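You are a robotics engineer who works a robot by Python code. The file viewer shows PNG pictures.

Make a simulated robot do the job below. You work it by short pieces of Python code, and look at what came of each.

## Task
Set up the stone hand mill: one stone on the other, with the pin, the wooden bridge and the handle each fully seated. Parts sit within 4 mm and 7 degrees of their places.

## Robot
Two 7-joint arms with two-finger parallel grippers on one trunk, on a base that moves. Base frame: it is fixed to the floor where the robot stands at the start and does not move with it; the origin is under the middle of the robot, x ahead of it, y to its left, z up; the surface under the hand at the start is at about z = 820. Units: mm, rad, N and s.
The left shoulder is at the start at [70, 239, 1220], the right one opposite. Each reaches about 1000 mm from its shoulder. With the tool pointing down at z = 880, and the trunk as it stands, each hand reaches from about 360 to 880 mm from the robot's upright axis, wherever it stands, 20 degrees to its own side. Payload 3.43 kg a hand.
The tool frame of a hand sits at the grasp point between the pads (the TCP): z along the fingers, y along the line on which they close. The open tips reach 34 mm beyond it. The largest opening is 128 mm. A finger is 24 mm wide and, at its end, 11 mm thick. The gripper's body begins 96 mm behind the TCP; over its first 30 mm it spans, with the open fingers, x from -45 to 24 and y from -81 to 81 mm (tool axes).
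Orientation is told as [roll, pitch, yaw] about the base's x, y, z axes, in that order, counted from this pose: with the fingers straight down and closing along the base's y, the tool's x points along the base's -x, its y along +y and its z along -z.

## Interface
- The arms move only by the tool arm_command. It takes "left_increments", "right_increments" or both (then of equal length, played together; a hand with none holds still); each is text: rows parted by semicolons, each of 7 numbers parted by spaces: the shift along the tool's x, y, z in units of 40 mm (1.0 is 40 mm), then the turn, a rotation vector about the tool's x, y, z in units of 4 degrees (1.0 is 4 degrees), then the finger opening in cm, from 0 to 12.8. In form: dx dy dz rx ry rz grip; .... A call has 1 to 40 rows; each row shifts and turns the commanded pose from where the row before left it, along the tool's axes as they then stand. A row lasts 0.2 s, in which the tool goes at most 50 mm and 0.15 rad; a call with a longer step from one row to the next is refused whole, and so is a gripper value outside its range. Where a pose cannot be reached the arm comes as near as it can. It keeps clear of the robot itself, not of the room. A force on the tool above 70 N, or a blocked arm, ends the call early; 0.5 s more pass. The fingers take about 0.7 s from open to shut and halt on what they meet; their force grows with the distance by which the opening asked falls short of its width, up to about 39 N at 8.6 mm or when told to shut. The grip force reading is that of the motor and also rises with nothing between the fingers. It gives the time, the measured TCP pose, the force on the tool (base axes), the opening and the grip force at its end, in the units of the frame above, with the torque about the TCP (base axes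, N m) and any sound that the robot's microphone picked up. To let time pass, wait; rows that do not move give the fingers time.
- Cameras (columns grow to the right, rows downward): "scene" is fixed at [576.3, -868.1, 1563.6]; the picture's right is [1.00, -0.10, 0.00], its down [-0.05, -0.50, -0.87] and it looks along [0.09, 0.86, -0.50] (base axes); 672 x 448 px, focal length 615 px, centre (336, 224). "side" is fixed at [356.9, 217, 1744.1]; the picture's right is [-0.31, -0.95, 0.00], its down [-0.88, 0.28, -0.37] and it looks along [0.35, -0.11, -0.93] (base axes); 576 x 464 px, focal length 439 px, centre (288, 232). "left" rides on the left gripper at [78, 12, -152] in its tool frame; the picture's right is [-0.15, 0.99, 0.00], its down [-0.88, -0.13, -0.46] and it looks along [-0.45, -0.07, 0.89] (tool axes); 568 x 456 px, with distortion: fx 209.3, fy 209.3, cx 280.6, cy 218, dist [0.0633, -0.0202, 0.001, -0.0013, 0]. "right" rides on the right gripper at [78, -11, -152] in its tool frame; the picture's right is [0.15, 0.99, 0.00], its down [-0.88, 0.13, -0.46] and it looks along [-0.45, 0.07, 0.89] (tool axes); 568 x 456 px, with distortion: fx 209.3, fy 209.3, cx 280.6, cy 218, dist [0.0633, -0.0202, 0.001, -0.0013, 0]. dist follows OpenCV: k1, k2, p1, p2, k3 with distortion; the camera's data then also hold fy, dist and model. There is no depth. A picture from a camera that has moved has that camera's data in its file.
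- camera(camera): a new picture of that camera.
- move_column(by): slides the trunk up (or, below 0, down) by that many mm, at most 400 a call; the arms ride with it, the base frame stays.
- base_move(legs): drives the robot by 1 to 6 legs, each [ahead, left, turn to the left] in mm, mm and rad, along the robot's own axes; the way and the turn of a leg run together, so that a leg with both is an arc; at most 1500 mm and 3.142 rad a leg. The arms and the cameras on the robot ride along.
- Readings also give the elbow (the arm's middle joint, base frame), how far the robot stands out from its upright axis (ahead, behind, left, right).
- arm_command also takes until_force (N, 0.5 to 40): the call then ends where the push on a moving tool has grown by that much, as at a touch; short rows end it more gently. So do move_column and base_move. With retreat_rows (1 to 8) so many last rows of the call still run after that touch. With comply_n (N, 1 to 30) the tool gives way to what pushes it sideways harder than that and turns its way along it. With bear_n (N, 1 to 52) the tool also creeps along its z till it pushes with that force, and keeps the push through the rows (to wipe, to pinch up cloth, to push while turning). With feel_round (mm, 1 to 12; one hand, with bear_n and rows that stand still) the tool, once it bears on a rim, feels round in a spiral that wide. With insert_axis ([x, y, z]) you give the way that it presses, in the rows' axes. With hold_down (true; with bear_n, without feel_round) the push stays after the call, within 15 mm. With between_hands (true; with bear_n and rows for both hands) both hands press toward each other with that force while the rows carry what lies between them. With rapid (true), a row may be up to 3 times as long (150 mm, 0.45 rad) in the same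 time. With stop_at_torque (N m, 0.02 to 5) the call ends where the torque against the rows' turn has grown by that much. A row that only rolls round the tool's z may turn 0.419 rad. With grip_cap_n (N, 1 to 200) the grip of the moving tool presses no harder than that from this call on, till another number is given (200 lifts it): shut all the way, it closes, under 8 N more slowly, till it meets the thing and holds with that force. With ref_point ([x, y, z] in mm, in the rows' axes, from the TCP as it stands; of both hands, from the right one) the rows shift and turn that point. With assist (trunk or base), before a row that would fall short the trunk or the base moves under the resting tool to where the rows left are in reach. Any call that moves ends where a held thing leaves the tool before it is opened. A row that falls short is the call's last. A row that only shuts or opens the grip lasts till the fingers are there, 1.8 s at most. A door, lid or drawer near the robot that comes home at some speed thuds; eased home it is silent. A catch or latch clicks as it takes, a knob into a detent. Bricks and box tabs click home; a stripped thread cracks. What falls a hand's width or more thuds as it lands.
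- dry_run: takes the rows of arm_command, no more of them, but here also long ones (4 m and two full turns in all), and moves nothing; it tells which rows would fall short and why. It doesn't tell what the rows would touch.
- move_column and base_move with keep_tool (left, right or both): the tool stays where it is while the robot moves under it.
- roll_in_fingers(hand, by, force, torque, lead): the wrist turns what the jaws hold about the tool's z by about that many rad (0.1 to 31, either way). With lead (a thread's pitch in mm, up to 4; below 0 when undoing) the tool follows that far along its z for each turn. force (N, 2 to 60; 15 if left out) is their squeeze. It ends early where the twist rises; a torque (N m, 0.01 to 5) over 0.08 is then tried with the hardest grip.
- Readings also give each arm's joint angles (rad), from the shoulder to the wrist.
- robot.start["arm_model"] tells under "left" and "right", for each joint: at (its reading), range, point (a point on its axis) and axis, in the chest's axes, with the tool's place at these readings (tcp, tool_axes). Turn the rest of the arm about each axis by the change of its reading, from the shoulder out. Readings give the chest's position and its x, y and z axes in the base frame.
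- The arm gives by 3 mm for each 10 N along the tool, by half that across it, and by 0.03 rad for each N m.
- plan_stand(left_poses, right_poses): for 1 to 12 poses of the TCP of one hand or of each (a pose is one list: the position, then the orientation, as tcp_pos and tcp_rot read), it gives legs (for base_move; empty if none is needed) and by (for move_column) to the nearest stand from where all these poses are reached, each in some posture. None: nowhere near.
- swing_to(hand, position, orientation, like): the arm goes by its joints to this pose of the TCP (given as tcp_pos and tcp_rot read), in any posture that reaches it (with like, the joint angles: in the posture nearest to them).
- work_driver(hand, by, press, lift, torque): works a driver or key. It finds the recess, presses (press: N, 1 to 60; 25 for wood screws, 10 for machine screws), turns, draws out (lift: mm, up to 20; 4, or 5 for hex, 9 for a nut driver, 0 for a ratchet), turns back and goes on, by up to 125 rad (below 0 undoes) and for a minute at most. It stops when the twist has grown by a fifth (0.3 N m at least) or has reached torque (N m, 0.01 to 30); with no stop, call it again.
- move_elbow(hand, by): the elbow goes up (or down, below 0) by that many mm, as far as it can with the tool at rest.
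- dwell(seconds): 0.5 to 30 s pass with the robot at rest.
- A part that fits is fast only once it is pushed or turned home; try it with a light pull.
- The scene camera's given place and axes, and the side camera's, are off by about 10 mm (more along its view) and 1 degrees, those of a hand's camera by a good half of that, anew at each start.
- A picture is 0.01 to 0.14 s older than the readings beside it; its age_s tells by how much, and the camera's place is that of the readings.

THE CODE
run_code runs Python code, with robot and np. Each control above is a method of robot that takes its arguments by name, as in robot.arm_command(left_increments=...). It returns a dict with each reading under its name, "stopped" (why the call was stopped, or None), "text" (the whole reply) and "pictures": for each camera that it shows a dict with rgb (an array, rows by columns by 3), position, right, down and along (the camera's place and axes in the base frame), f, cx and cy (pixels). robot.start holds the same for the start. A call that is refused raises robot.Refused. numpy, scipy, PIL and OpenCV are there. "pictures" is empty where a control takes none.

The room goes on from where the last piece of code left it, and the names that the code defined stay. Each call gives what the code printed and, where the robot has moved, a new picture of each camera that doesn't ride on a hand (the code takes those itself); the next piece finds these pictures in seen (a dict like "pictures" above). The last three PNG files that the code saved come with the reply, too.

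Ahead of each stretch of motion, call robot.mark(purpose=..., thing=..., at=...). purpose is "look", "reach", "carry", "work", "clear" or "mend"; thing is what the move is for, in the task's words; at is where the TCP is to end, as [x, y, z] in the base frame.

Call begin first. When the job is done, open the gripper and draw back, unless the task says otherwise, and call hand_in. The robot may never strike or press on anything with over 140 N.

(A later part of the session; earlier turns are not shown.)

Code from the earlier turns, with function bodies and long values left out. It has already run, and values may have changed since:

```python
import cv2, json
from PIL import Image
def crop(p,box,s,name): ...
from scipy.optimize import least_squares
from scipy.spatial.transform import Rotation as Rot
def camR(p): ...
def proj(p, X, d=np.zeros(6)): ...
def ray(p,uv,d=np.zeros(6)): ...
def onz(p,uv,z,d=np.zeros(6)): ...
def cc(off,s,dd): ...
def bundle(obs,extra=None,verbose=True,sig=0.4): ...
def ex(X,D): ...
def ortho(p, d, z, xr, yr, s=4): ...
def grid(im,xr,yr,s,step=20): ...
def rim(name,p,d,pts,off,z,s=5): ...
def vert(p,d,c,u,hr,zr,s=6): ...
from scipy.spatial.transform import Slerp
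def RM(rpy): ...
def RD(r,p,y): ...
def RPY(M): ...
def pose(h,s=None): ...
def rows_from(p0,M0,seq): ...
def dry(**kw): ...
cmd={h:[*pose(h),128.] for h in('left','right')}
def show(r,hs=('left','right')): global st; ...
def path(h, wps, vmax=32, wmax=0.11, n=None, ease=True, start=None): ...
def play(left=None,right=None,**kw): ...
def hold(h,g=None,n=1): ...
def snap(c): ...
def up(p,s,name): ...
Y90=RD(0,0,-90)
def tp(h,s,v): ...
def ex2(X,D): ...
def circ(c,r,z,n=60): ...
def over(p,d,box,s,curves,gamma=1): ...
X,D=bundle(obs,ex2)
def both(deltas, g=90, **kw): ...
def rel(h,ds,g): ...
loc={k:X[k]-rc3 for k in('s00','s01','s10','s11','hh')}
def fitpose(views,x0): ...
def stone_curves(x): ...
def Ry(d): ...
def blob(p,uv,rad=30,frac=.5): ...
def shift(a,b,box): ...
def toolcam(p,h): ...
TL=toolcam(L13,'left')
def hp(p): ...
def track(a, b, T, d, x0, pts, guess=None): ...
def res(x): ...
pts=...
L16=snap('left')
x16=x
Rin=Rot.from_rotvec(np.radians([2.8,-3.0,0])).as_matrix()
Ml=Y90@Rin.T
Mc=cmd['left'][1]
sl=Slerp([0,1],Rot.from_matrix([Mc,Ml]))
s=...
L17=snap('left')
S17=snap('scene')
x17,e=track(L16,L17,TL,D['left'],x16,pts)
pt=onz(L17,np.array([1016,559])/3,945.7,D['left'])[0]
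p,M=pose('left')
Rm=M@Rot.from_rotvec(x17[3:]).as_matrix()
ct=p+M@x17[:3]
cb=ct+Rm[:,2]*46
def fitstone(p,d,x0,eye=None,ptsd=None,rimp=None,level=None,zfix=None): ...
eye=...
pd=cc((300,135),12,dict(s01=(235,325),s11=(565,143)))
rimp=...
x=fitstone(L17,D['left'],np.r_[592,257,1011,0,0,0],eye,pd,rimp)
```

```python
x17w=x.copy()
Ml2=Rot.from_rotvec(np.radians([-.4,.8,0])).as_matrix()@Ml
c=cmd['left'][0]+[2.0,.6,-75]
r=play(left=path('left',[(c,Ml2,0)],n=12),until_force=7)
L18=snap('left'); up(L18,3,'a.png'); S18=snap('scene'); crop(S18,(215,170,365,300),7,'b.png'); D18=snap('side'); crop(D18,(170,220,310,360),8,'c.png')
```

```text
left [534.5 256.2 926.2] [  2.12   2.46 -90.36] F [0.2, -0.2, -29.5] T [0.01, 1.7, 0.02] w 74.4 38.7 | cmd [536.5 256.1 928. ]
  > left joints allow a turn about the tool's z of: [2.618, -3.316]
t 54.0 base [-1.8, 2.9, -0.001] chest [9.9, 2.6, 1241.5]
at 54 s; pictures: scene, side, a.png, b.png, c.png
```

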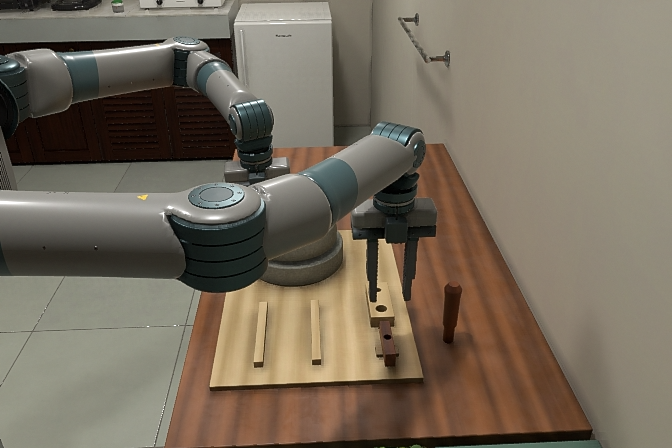

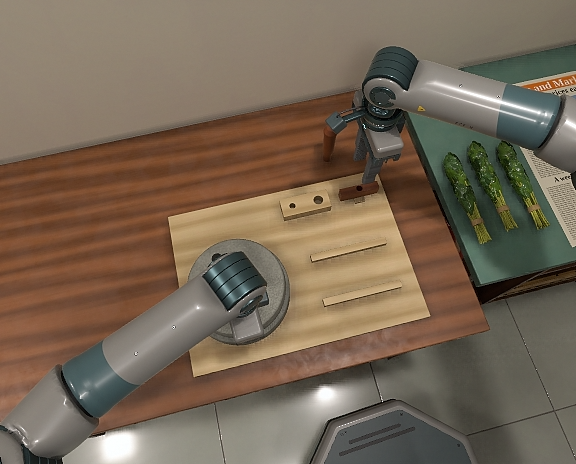

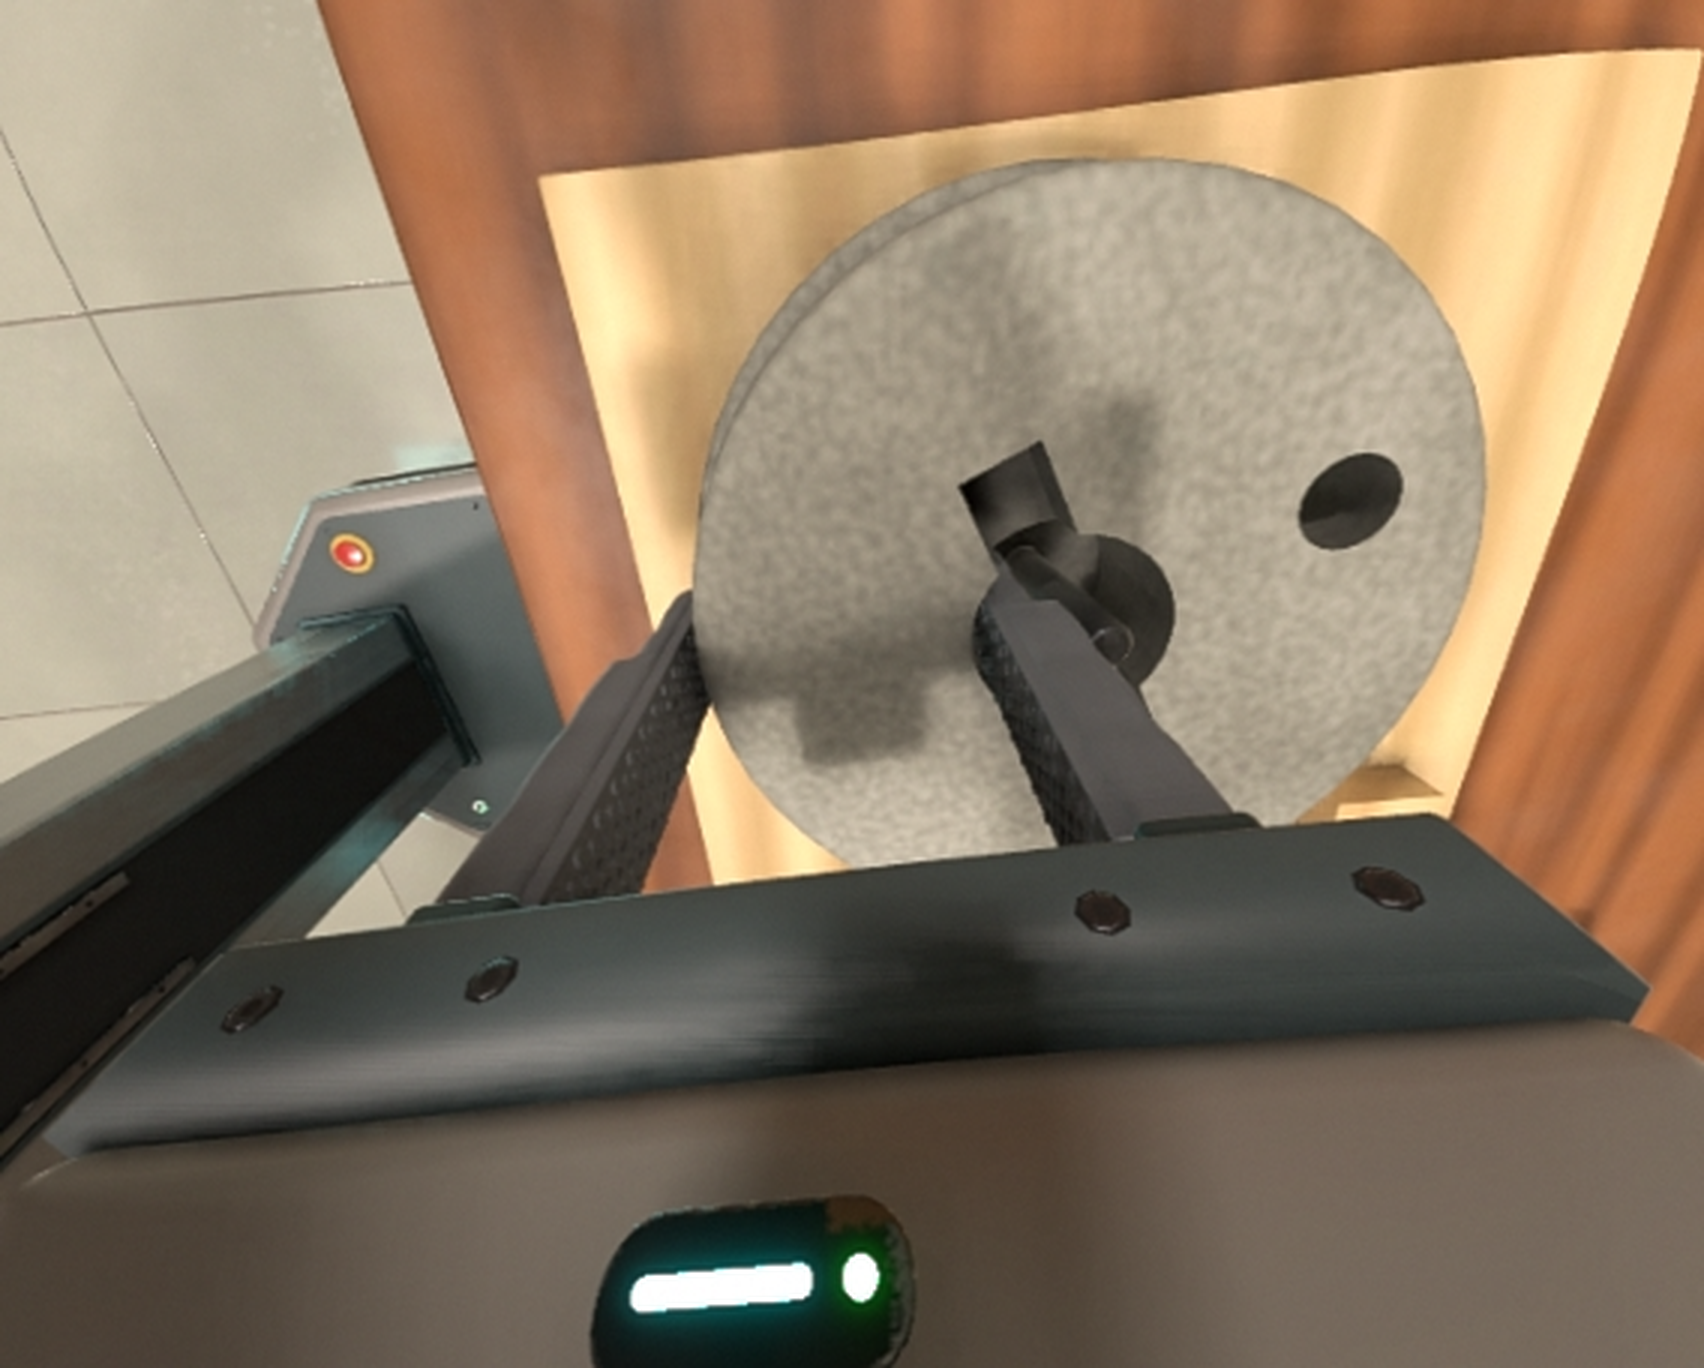

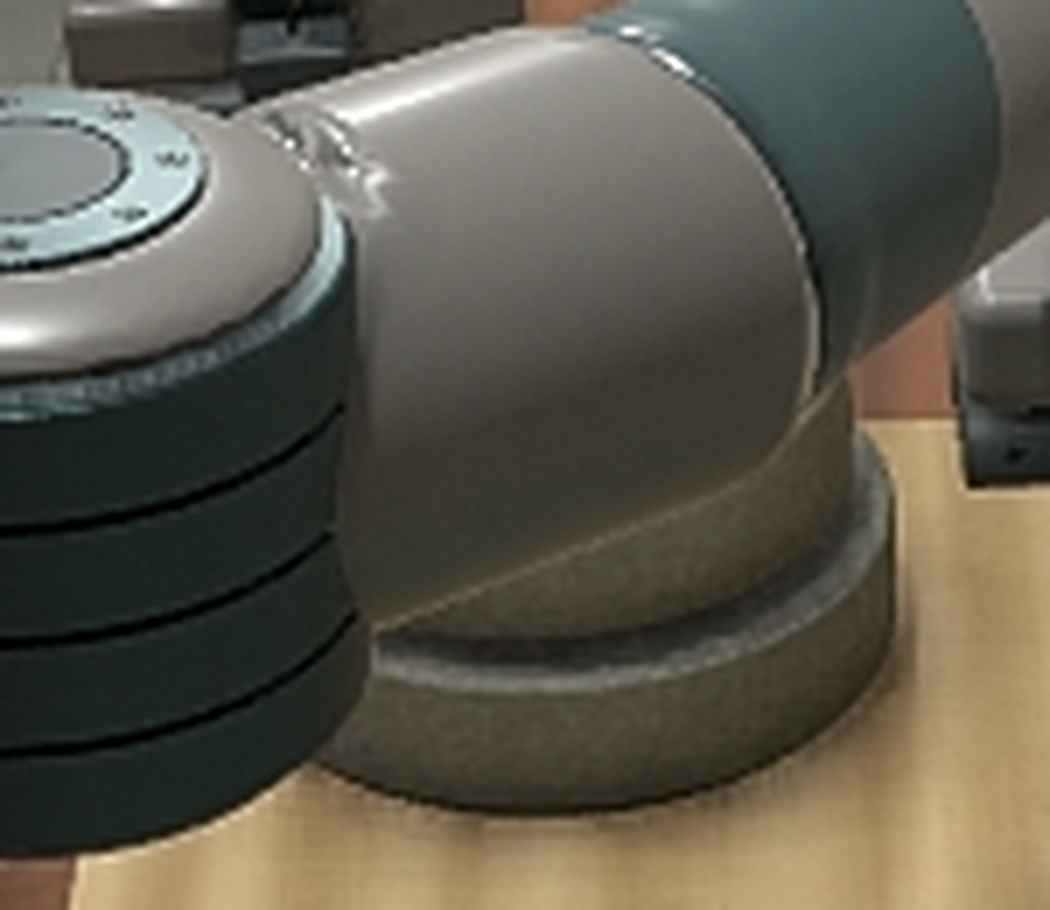

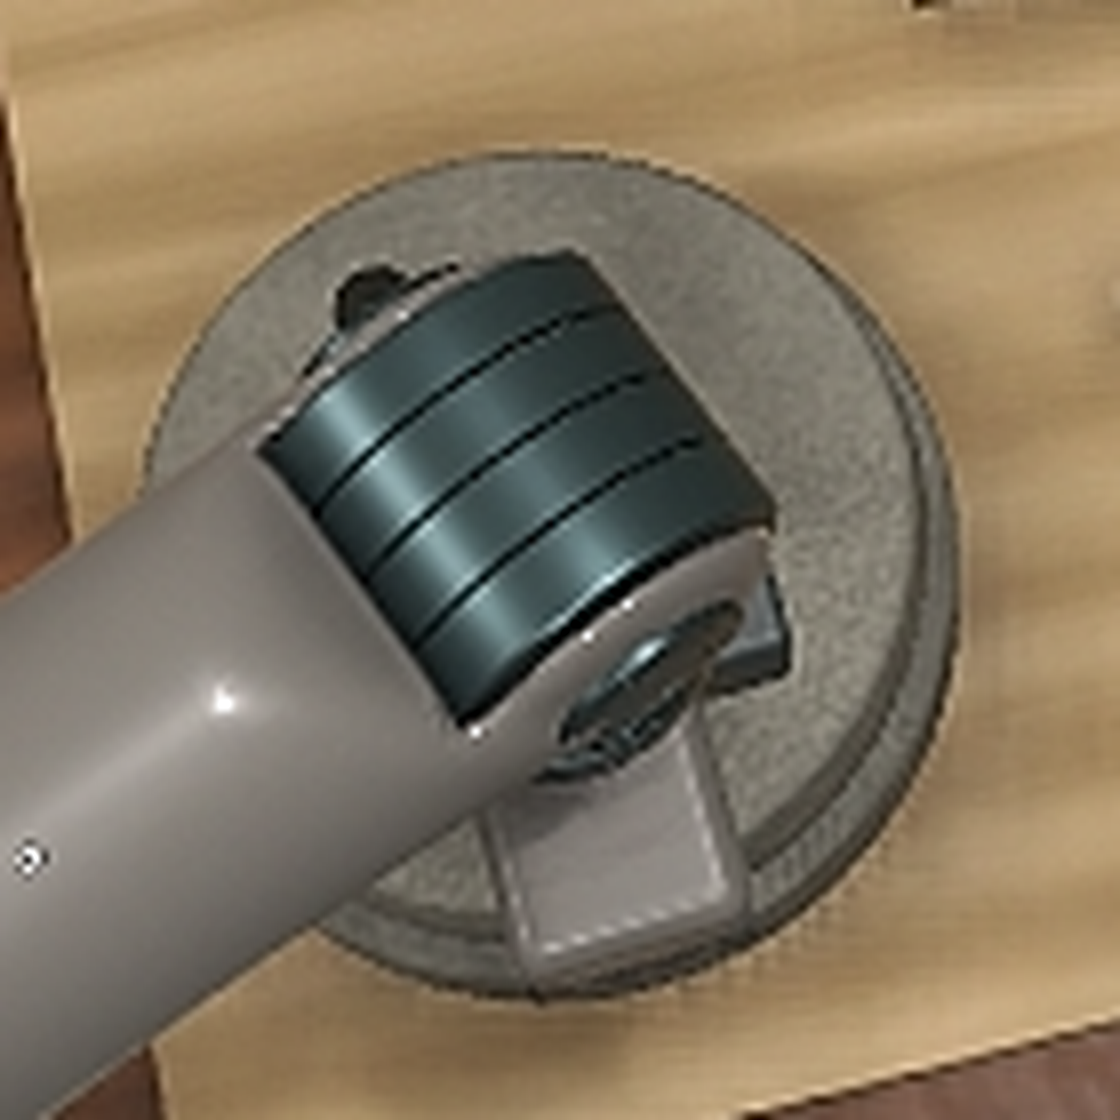

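```python
print([shift(L17,L18,b) for b in[(425,140,480,195),(310,140,370,170)]])
x18=fitstone(L18,D['left'],np.r_[593,255,936,0,0,0],eye,pd,rimp)
print('pin top',onz(L18,np.array([1111,645])/3,945.7,D['left']))
print(onz(L18,np.array([[538,177]])/3,830.9,D['left']),X['c01'])
rim('bed rim',L18,D['left'],[(714,440),(760,335),(830,250),(900,200),(980,169)],(0,0),879.5,3)
Image.fromarray(over(L18,D['left'],(315,160,400,240),14,[circ(x18,24.1,x18[2]),circ((596.8,255.8),6,945.7),circ((596.8,255.8),6.5,881.9)],.5)).save('a.png')
```

```text
[array([0.03, 0.  ], dtype=float32), array([-0.02,  0.01], dtype=float32)]
centre [591.86 256.2  933.77] rot [-0.14 -0.38 -2.29] R 92.1 res [ 0.   0.2  0.  -0.1 -0.1 -0.1  0.1 -0.  -0.4 -0.4 -0.2 -0.3 -0.2  0.6  0.7  0.1  0.  -0.5 -0.  -0.2 -0.2  0.3 -0.3  0.1 -0.2 -0.  -0.1 -0.3 -0.1  0.3]
pin top [[596.37 257.43 945.7 ]]
[[464.39 388.   830.9 ]] [465.3  388.81 830.81]
bed rim [593.4 263.2  97.9] [ 0.1 -0.2  0.1  0.2 -0.1]
at 54 s; pictures: a.png
```

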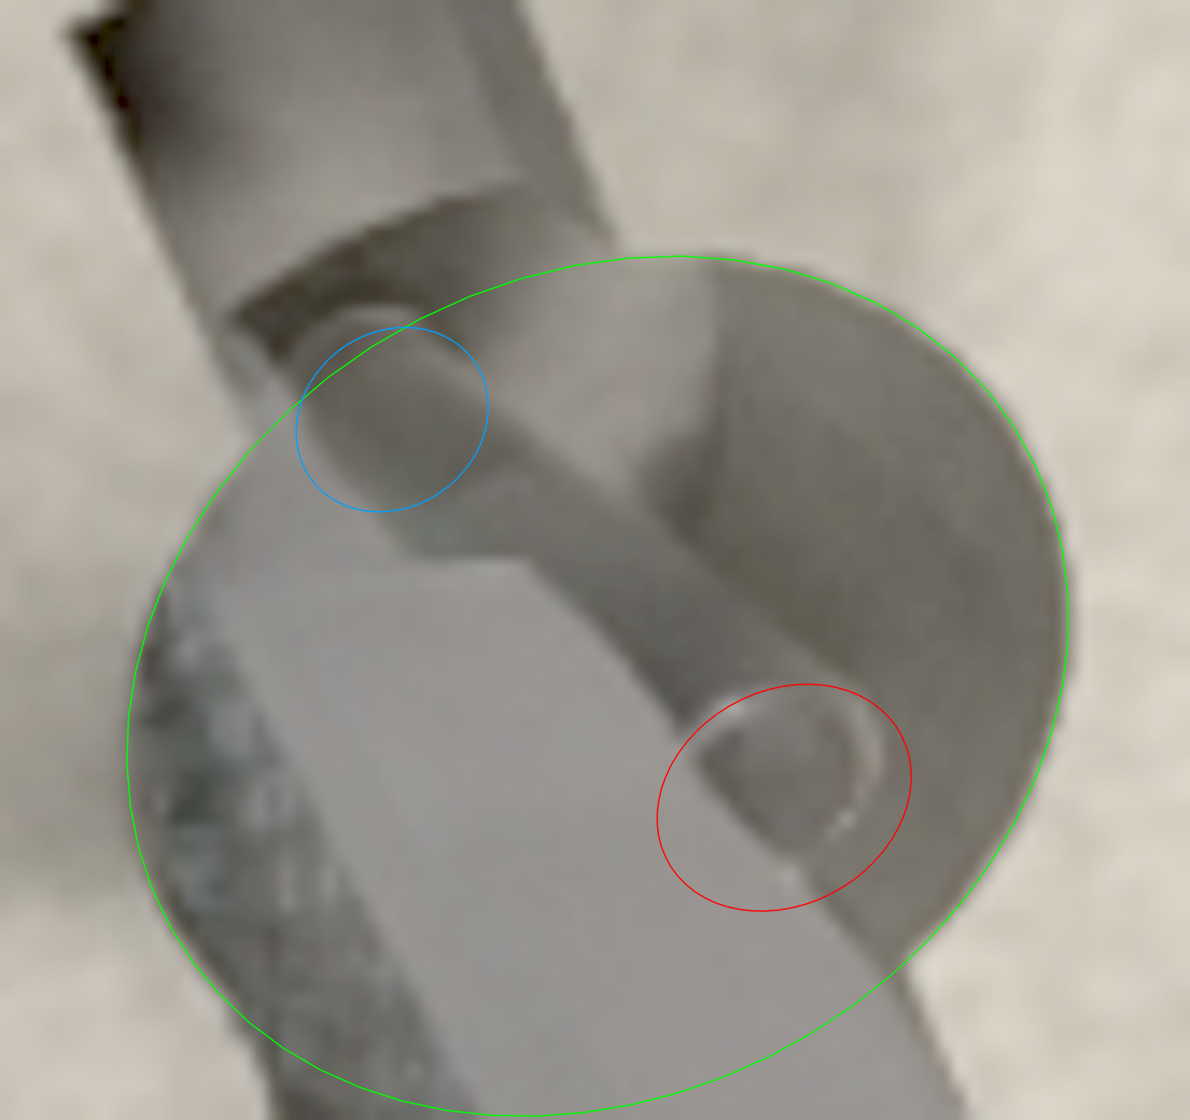

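```python
c=cmd['left'][0]+[3.3,1.0,0]
s=[(c+[-1.3,-.4,-.5],Ml2,0),(c+[0,0,-1.5],Ml2,0)]+[(c+[0,0,-z],Ml2,0) for z in np.arange(3,22,1.5)]
r=play(left=s,until_force=25)
L19=snap('left'); print([shift(L18,L19,b) for b in[(425,140,480,195),(310,140,370,170)]])
Image.fromarray(over(L19,D['left'],(315,160,400,240),14,[],.5)).save('a.png'); up(L19,2,'b.png')
```

```text
STOPPED: stopped in row 14 (left hand): the force on the tool changed by as much as was asked; the commanded pose now lies on the row's line, as far along as the tool got
left [538.  257.  919.1] [  1.49   2.29 -90.41] F [1.1, 0.3, -23.0] T [-0.06, 1.81, 0.01] w 74.4 39.3 | cmd [538.  257.  919.1]
  > left joints allow a turn about the tool's z of: [2.618, -3.491]
  > stopped in row 14 (left hand): the force on the tool changed by as much as was asked; the commanded pose now lies on the row's line, as far along as the tool got
t 57.2 base [-1.7, 2.9, -0.001] chest [9.9, 2.3, 1241.1]
[array([-0.09, -0.04], dtype=float32), array([-0.05, -0.  ], dtype=float32)]
at 57 s; pictures: scene, side, a.png, b.png
```

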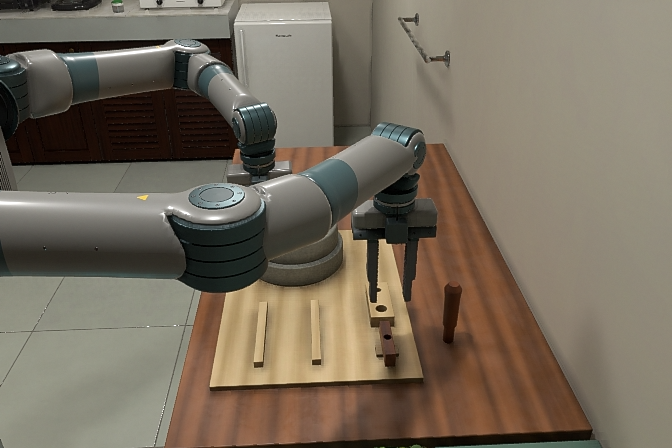

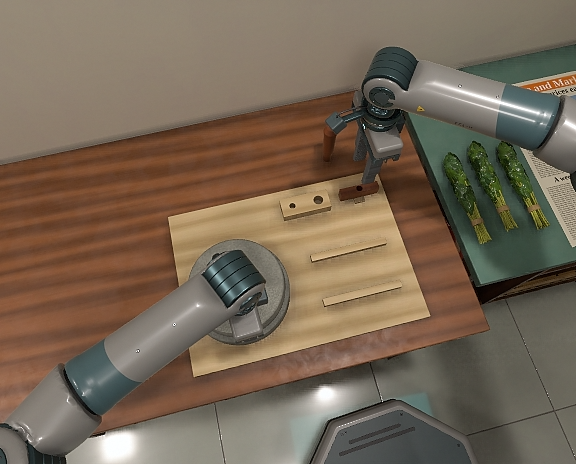

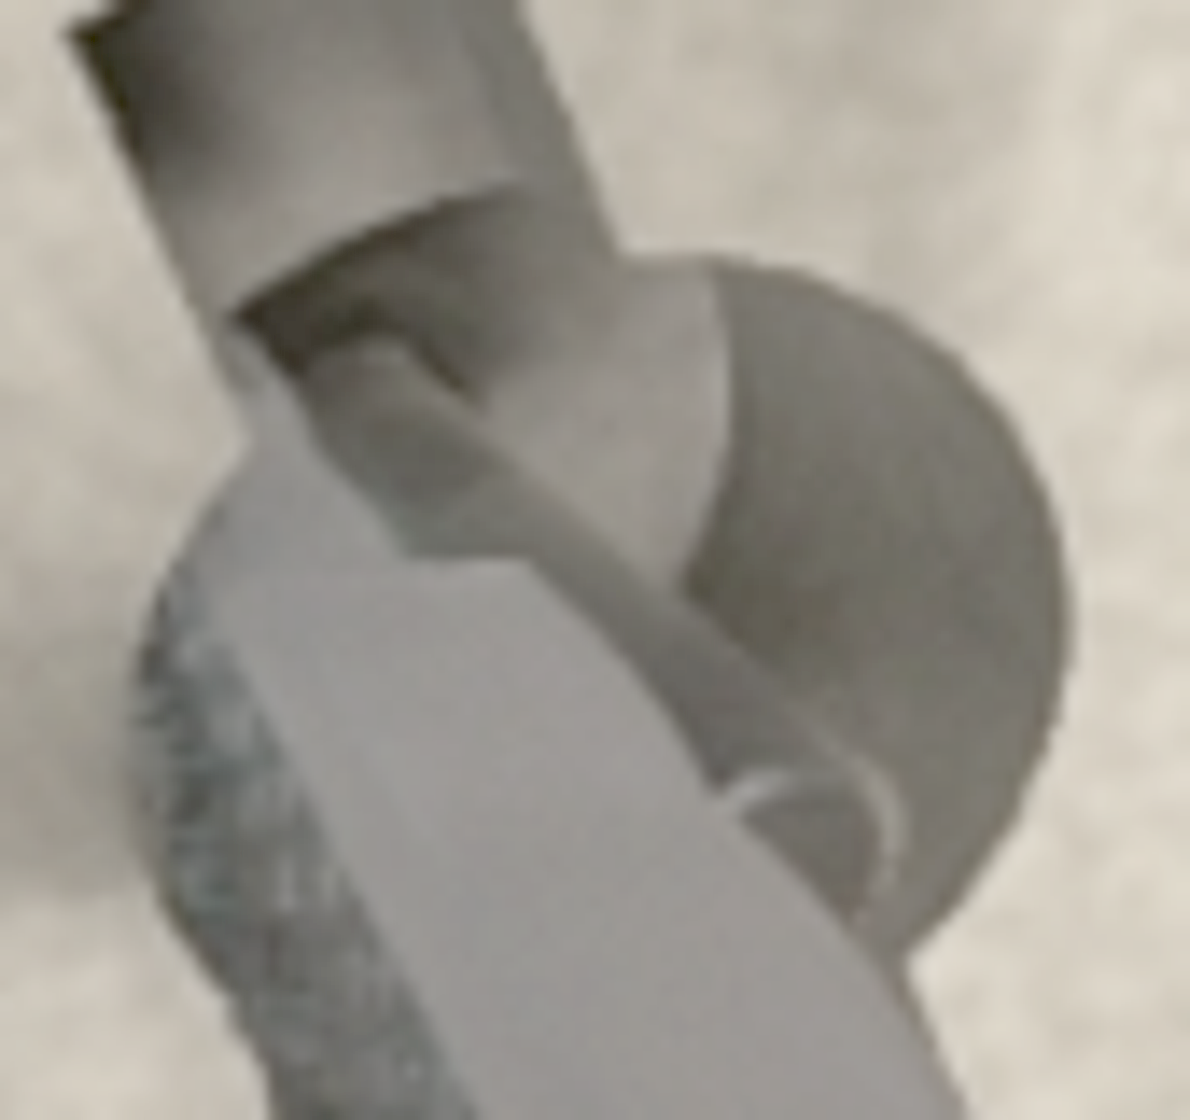

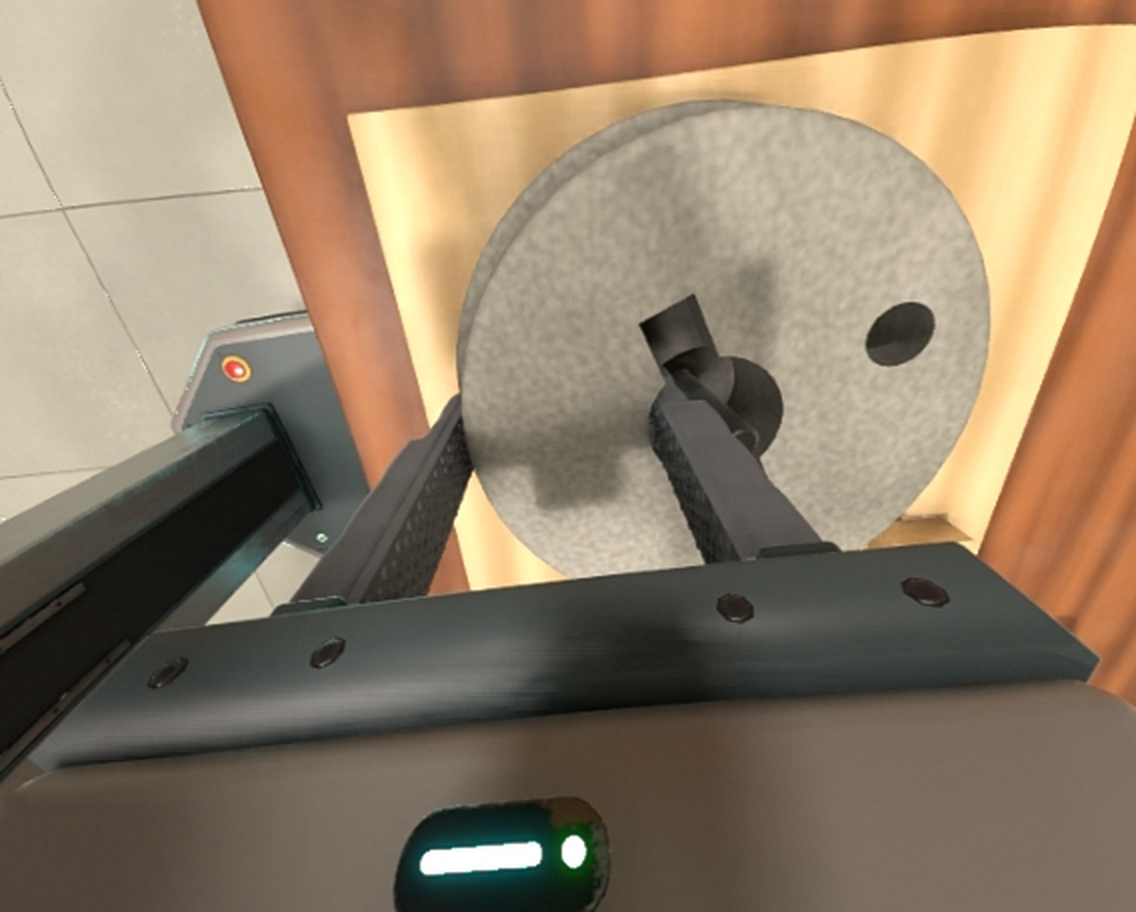

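```python
x19=fitstone(L19,D['left'],np.r_[595,256,928,0,0,0],eye,pd,rimp)
z=np.array((315,160))
print('pin top',onz(L19,z+np.array([785,868])/14,945.7,D['left']),'pin base',onz(L19,z+np.array([368,412])/14,881.9,D['left']))
print(onz(L19,np.array([[347,114]])/2,830.9,D['left']),X['c01'])
Image.fromarray(over(L19,D['left'],(215,35,400,240),7,[circ(x19,24.1,x19[2]),circ((596.3,256.8),5.8,945.7),circ((596.3,256.8),6.5,881.9),circ((596.3,256.8),103,880)],.5)).save('a.png')
```

```text
centre [595.39 256.28 925.86] rot [-0.36  0.13 -2.41] R 92.1 res [ 0.   0.2  0.  -0.1 -0.1 -0.1  0.1 -0.  -0.4 -0.4 -0.2 -0.3 -0.2  0.6  0.7  0.1  0.  -0.5 -0.  -0.2 -0.2  0.3 -0.3  0.1 -0.2 -0.  -0.1 -0.3 -0.1  0.3]
pin top [[597.31 256.54 945.7 ]] pin base [[596.21 259.31 881.9 ]]
[[465.12 388.13 830.9 ]] [465.3  388.81 830.81]
at 57 s; pictures: a.png
```

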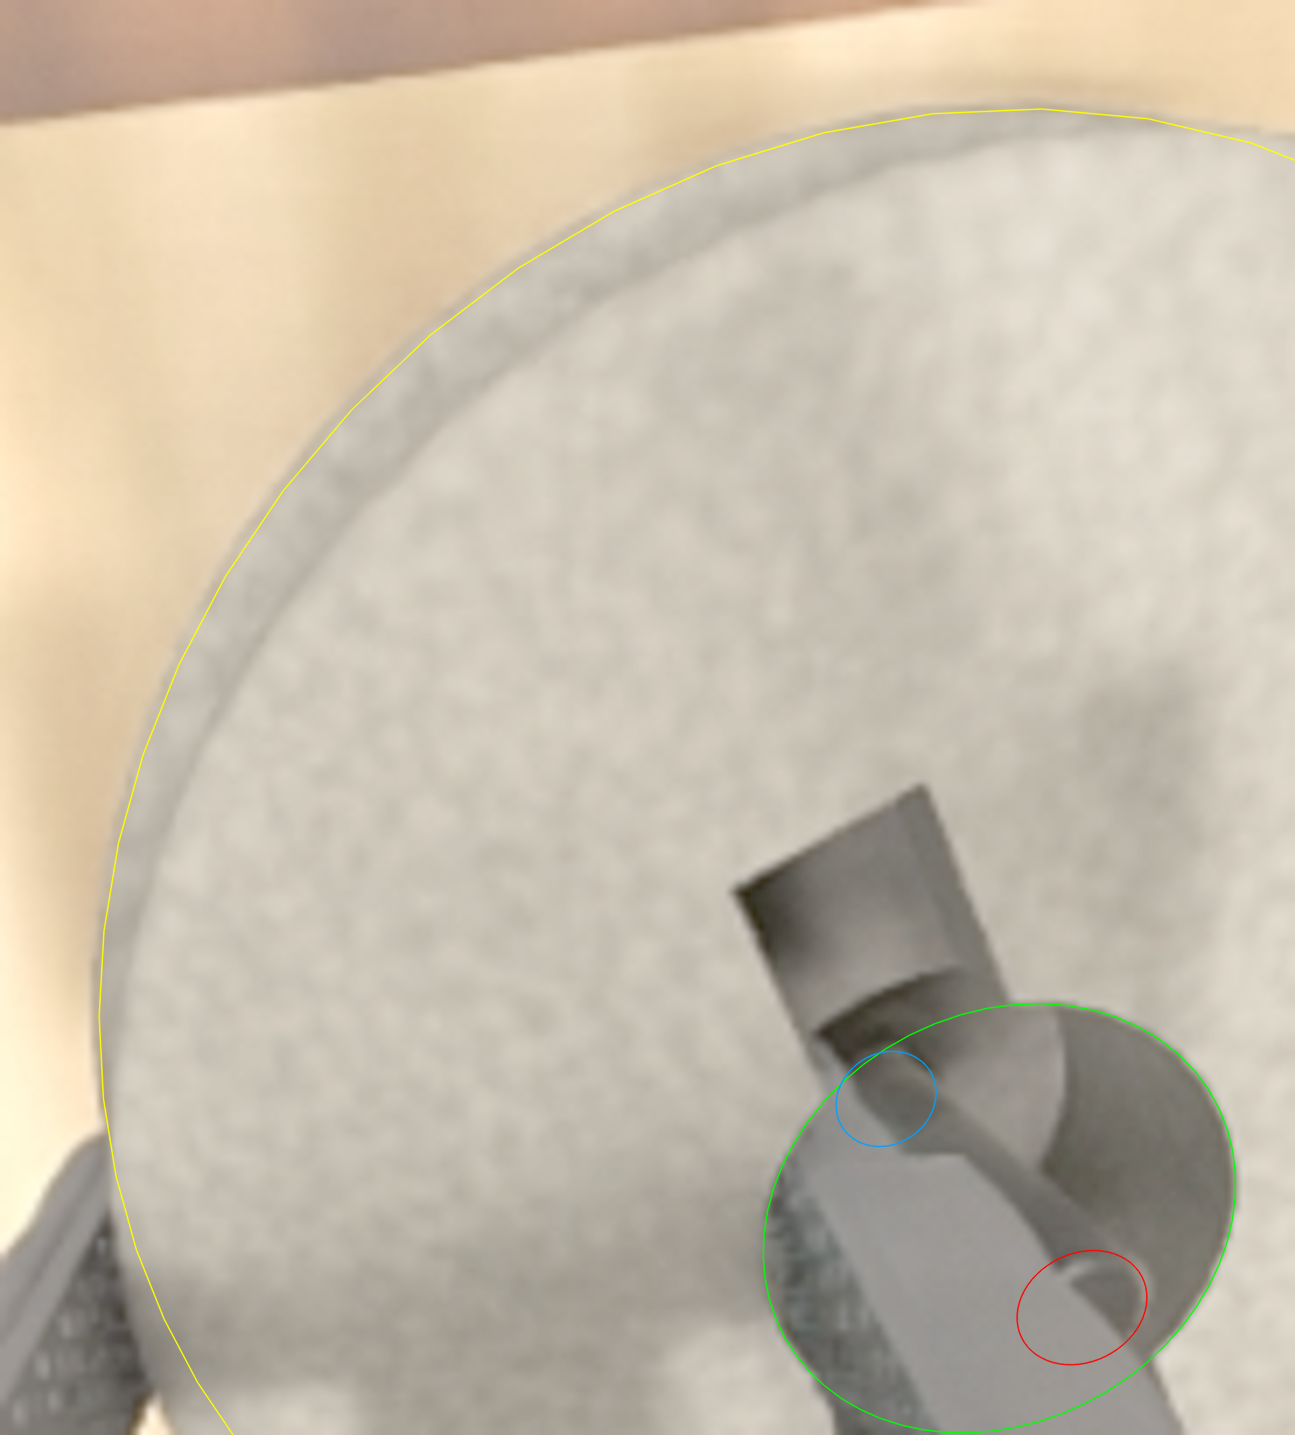

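```python
Mq=cmd['left'][1]; c=cmd['left'][0].copy()
r=play(left=[(c+[.4,.6,-1],Mq,0),(c+[.5,.8,-3.5],Mq,0),(c+[.5,.8,-6],Mq,0),(c+[.5,.8,-6],Mq,0)])
robot.mark(purpose='clear',thing='upper stone',at=[536,257,1000])
r=play(left=[(c+[.5,.8,-6],Mq,78.5),(c+[-1,.8,-1],Mq,78.5)])
L20=snap('left'); print([shift(L19,L20,b) for b in[(425,140,480,195),(310,140,370,170)]])
Image.fromarray(over(L20,D['left'],(215,140,410,250),8,[],.5)).save('a.png')
```

```text
left [538.2 257.2 919.3] [  1.38   2.18 -89.84] F [-0.4, -1.2, -14.5] T [-0.12, 2.21, -0.02] w 74.4 38.5 | cmd [538.5 257.8 913.1]
  > left joints allow a turn about the tool's z of: [2.618, -3.491]
t 58.1 base [-1.9, 2.9, -0.001] chest [7.1, 0.8, 1241.4]
left [535.3 257.8 921.9] [  1.55   2.41 -90.18] F [-8.4, -0.2, 3.8] T [-0.07, 0.5, -0.05] w 79.6 4.8 | cmd [537.  257.8 918.1]
  > left joints allow a turn about the tool's z of: [2.618, -3.491]
t 60.7 base [-1.9, 2.9, -0.001] chest [4.2, 2.0, 1241.8]
[array([-6.46, -1.65], dtype=float32), array([-4.53, -0.86], dtype=float32)]
at 61 s; pictures: scene, side, a.png
```

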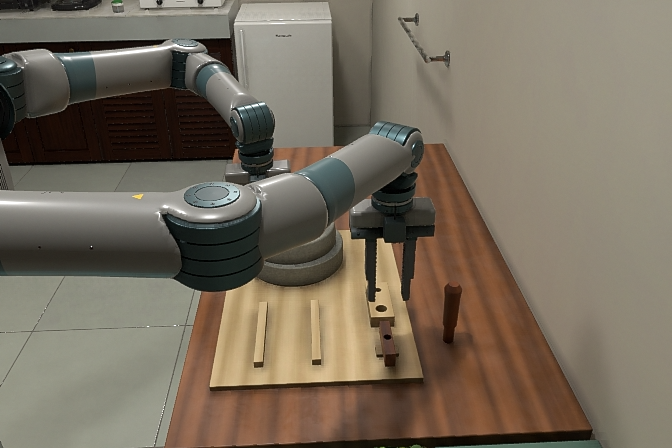

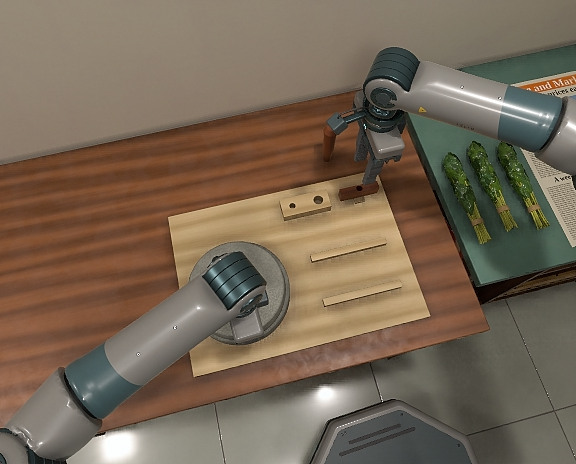

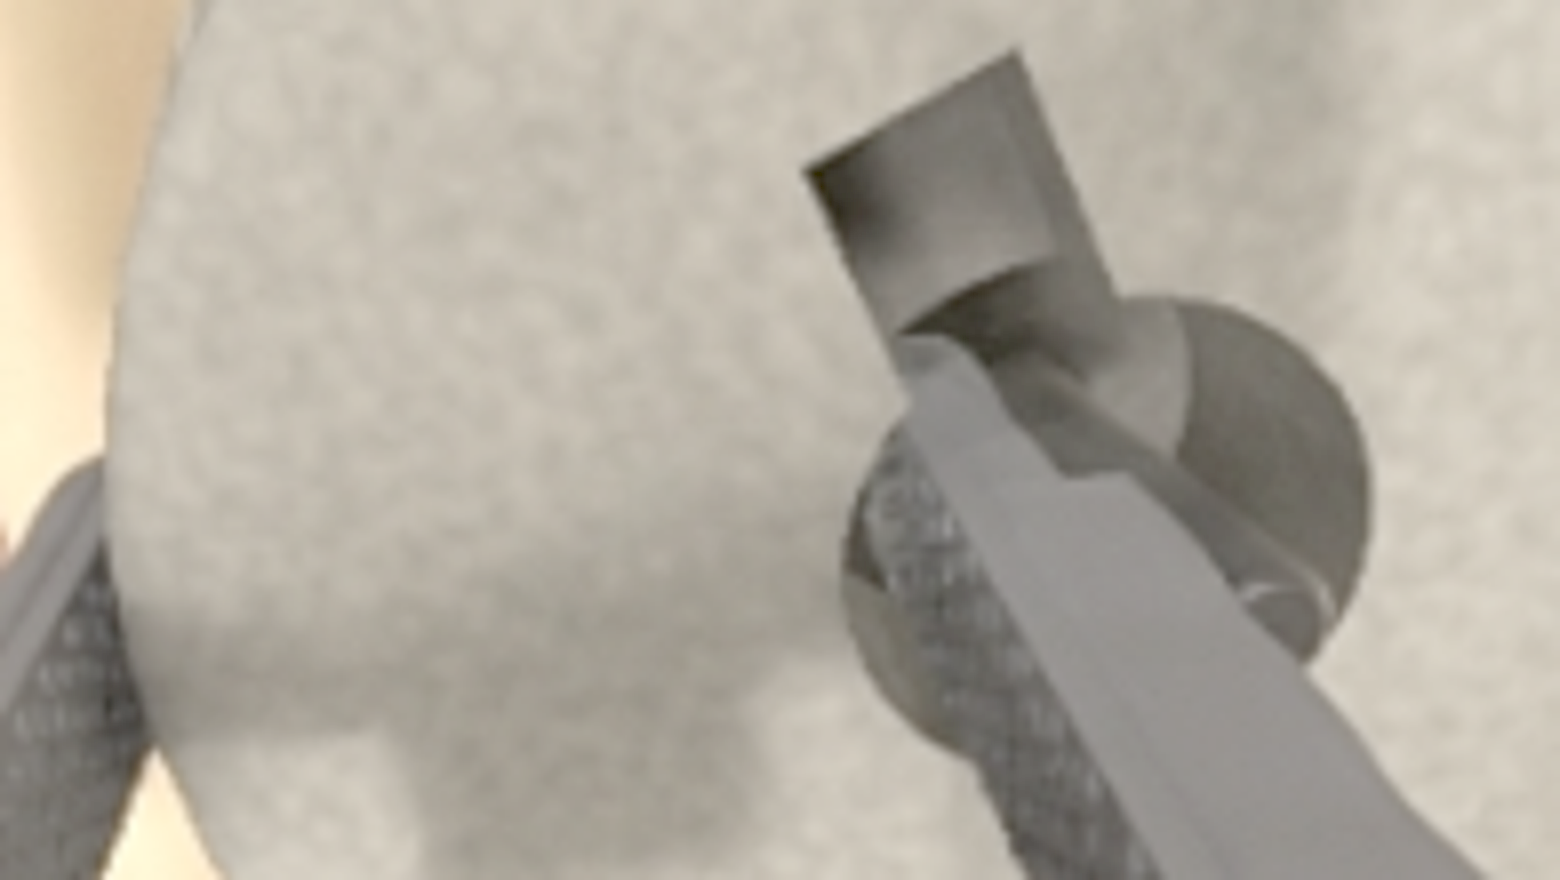

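```python
def auto_edge(p,d,W,nrm3,sign=0,rng=4):
    # refine projected points along the projected normal to the strongest edge
    g=cv2.GaussianBlur(p['rgb'].astype('f4'),(0,0),.6); u=proj(p,W,d); t=proj(p,W+nrm3,d)-u; t/=np.linalg.norm(t,axis=1)[:,None]
    ss=np.arange(-rng,rng+.01,.1); out=[]
    for a,b in zip(u,t):
        q=a+np.outer(ss,b)-.5
        v=cv2.remap(g,q[:,:1].astype('f4'),q[:,1:].astype('f4'),cv2.INTER_CUBIC).reshape(-1,3).mean(1)
        dv=np.convolve(np.gradient(v),np.ones(7)/7,'same'); dv=np.abs(dv) if sign==0 else dv*sign
        out.append(a+b*ss[np.argmax(dv[3:-3])+3])
    return np.array(out)
o=np.array((215,140))
eye20=o+np.array([(1120,298),(1200,300),(1280,335),(1345,410),(1372,500),(1355,595),(1310,665),(843,560),(865,470),(870,675),(950,750)])/8
pd20=cc(o,8,dict(s01=(804,171),s11=(1018,46))); pd20['hh']=blob(L20,(444,165),26)[0]
x20=fitstone(L20,D['left'],np.r_[592,256,926,0,0,0],eye20,pd20,None,level=300)
print('pin top',onz(L20,o+np.array([1270,632])/8,945.7,D['left']))
Image.fromarray(over(L20,D['left'],(150,30,520,300),4,stone_curves(x20)+[circ((596.3,256.8),103,880),np.array([X['c00'],X['c01'],X['c11']])],.6)).save('a.png')
D20=snap('side'); S20=snap('scene')
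Image.fromarray(over(D20,D['side'],(175,225,305,355),8,stone_curves(x20)[:3]+[circ(X['bed'],103,880)],.7)).save('b.png')
Image.fromarray(over(S20,D['scene'],(250,200,360,295),10,stone_curves(x20)[:3]+[circ(X['bed'],103,880)],.7)).save('c.png')
```

```text
centre [591.05 257.7  925.56] rot [ 0.   -0.   -1.86] R 91.5 res [-0.1  0.  -0.2 -0.4 -0.   0.2 -0.   0.   0.2 -0.1 -0.3 -0.  -0.3 -0.1  0.3 -0.1  0.   0.  -0.  -0. ]
pin top [[597.69 257.87 945.7 ]]
at 61 s; pictures: a.png, b.png, c.png
```

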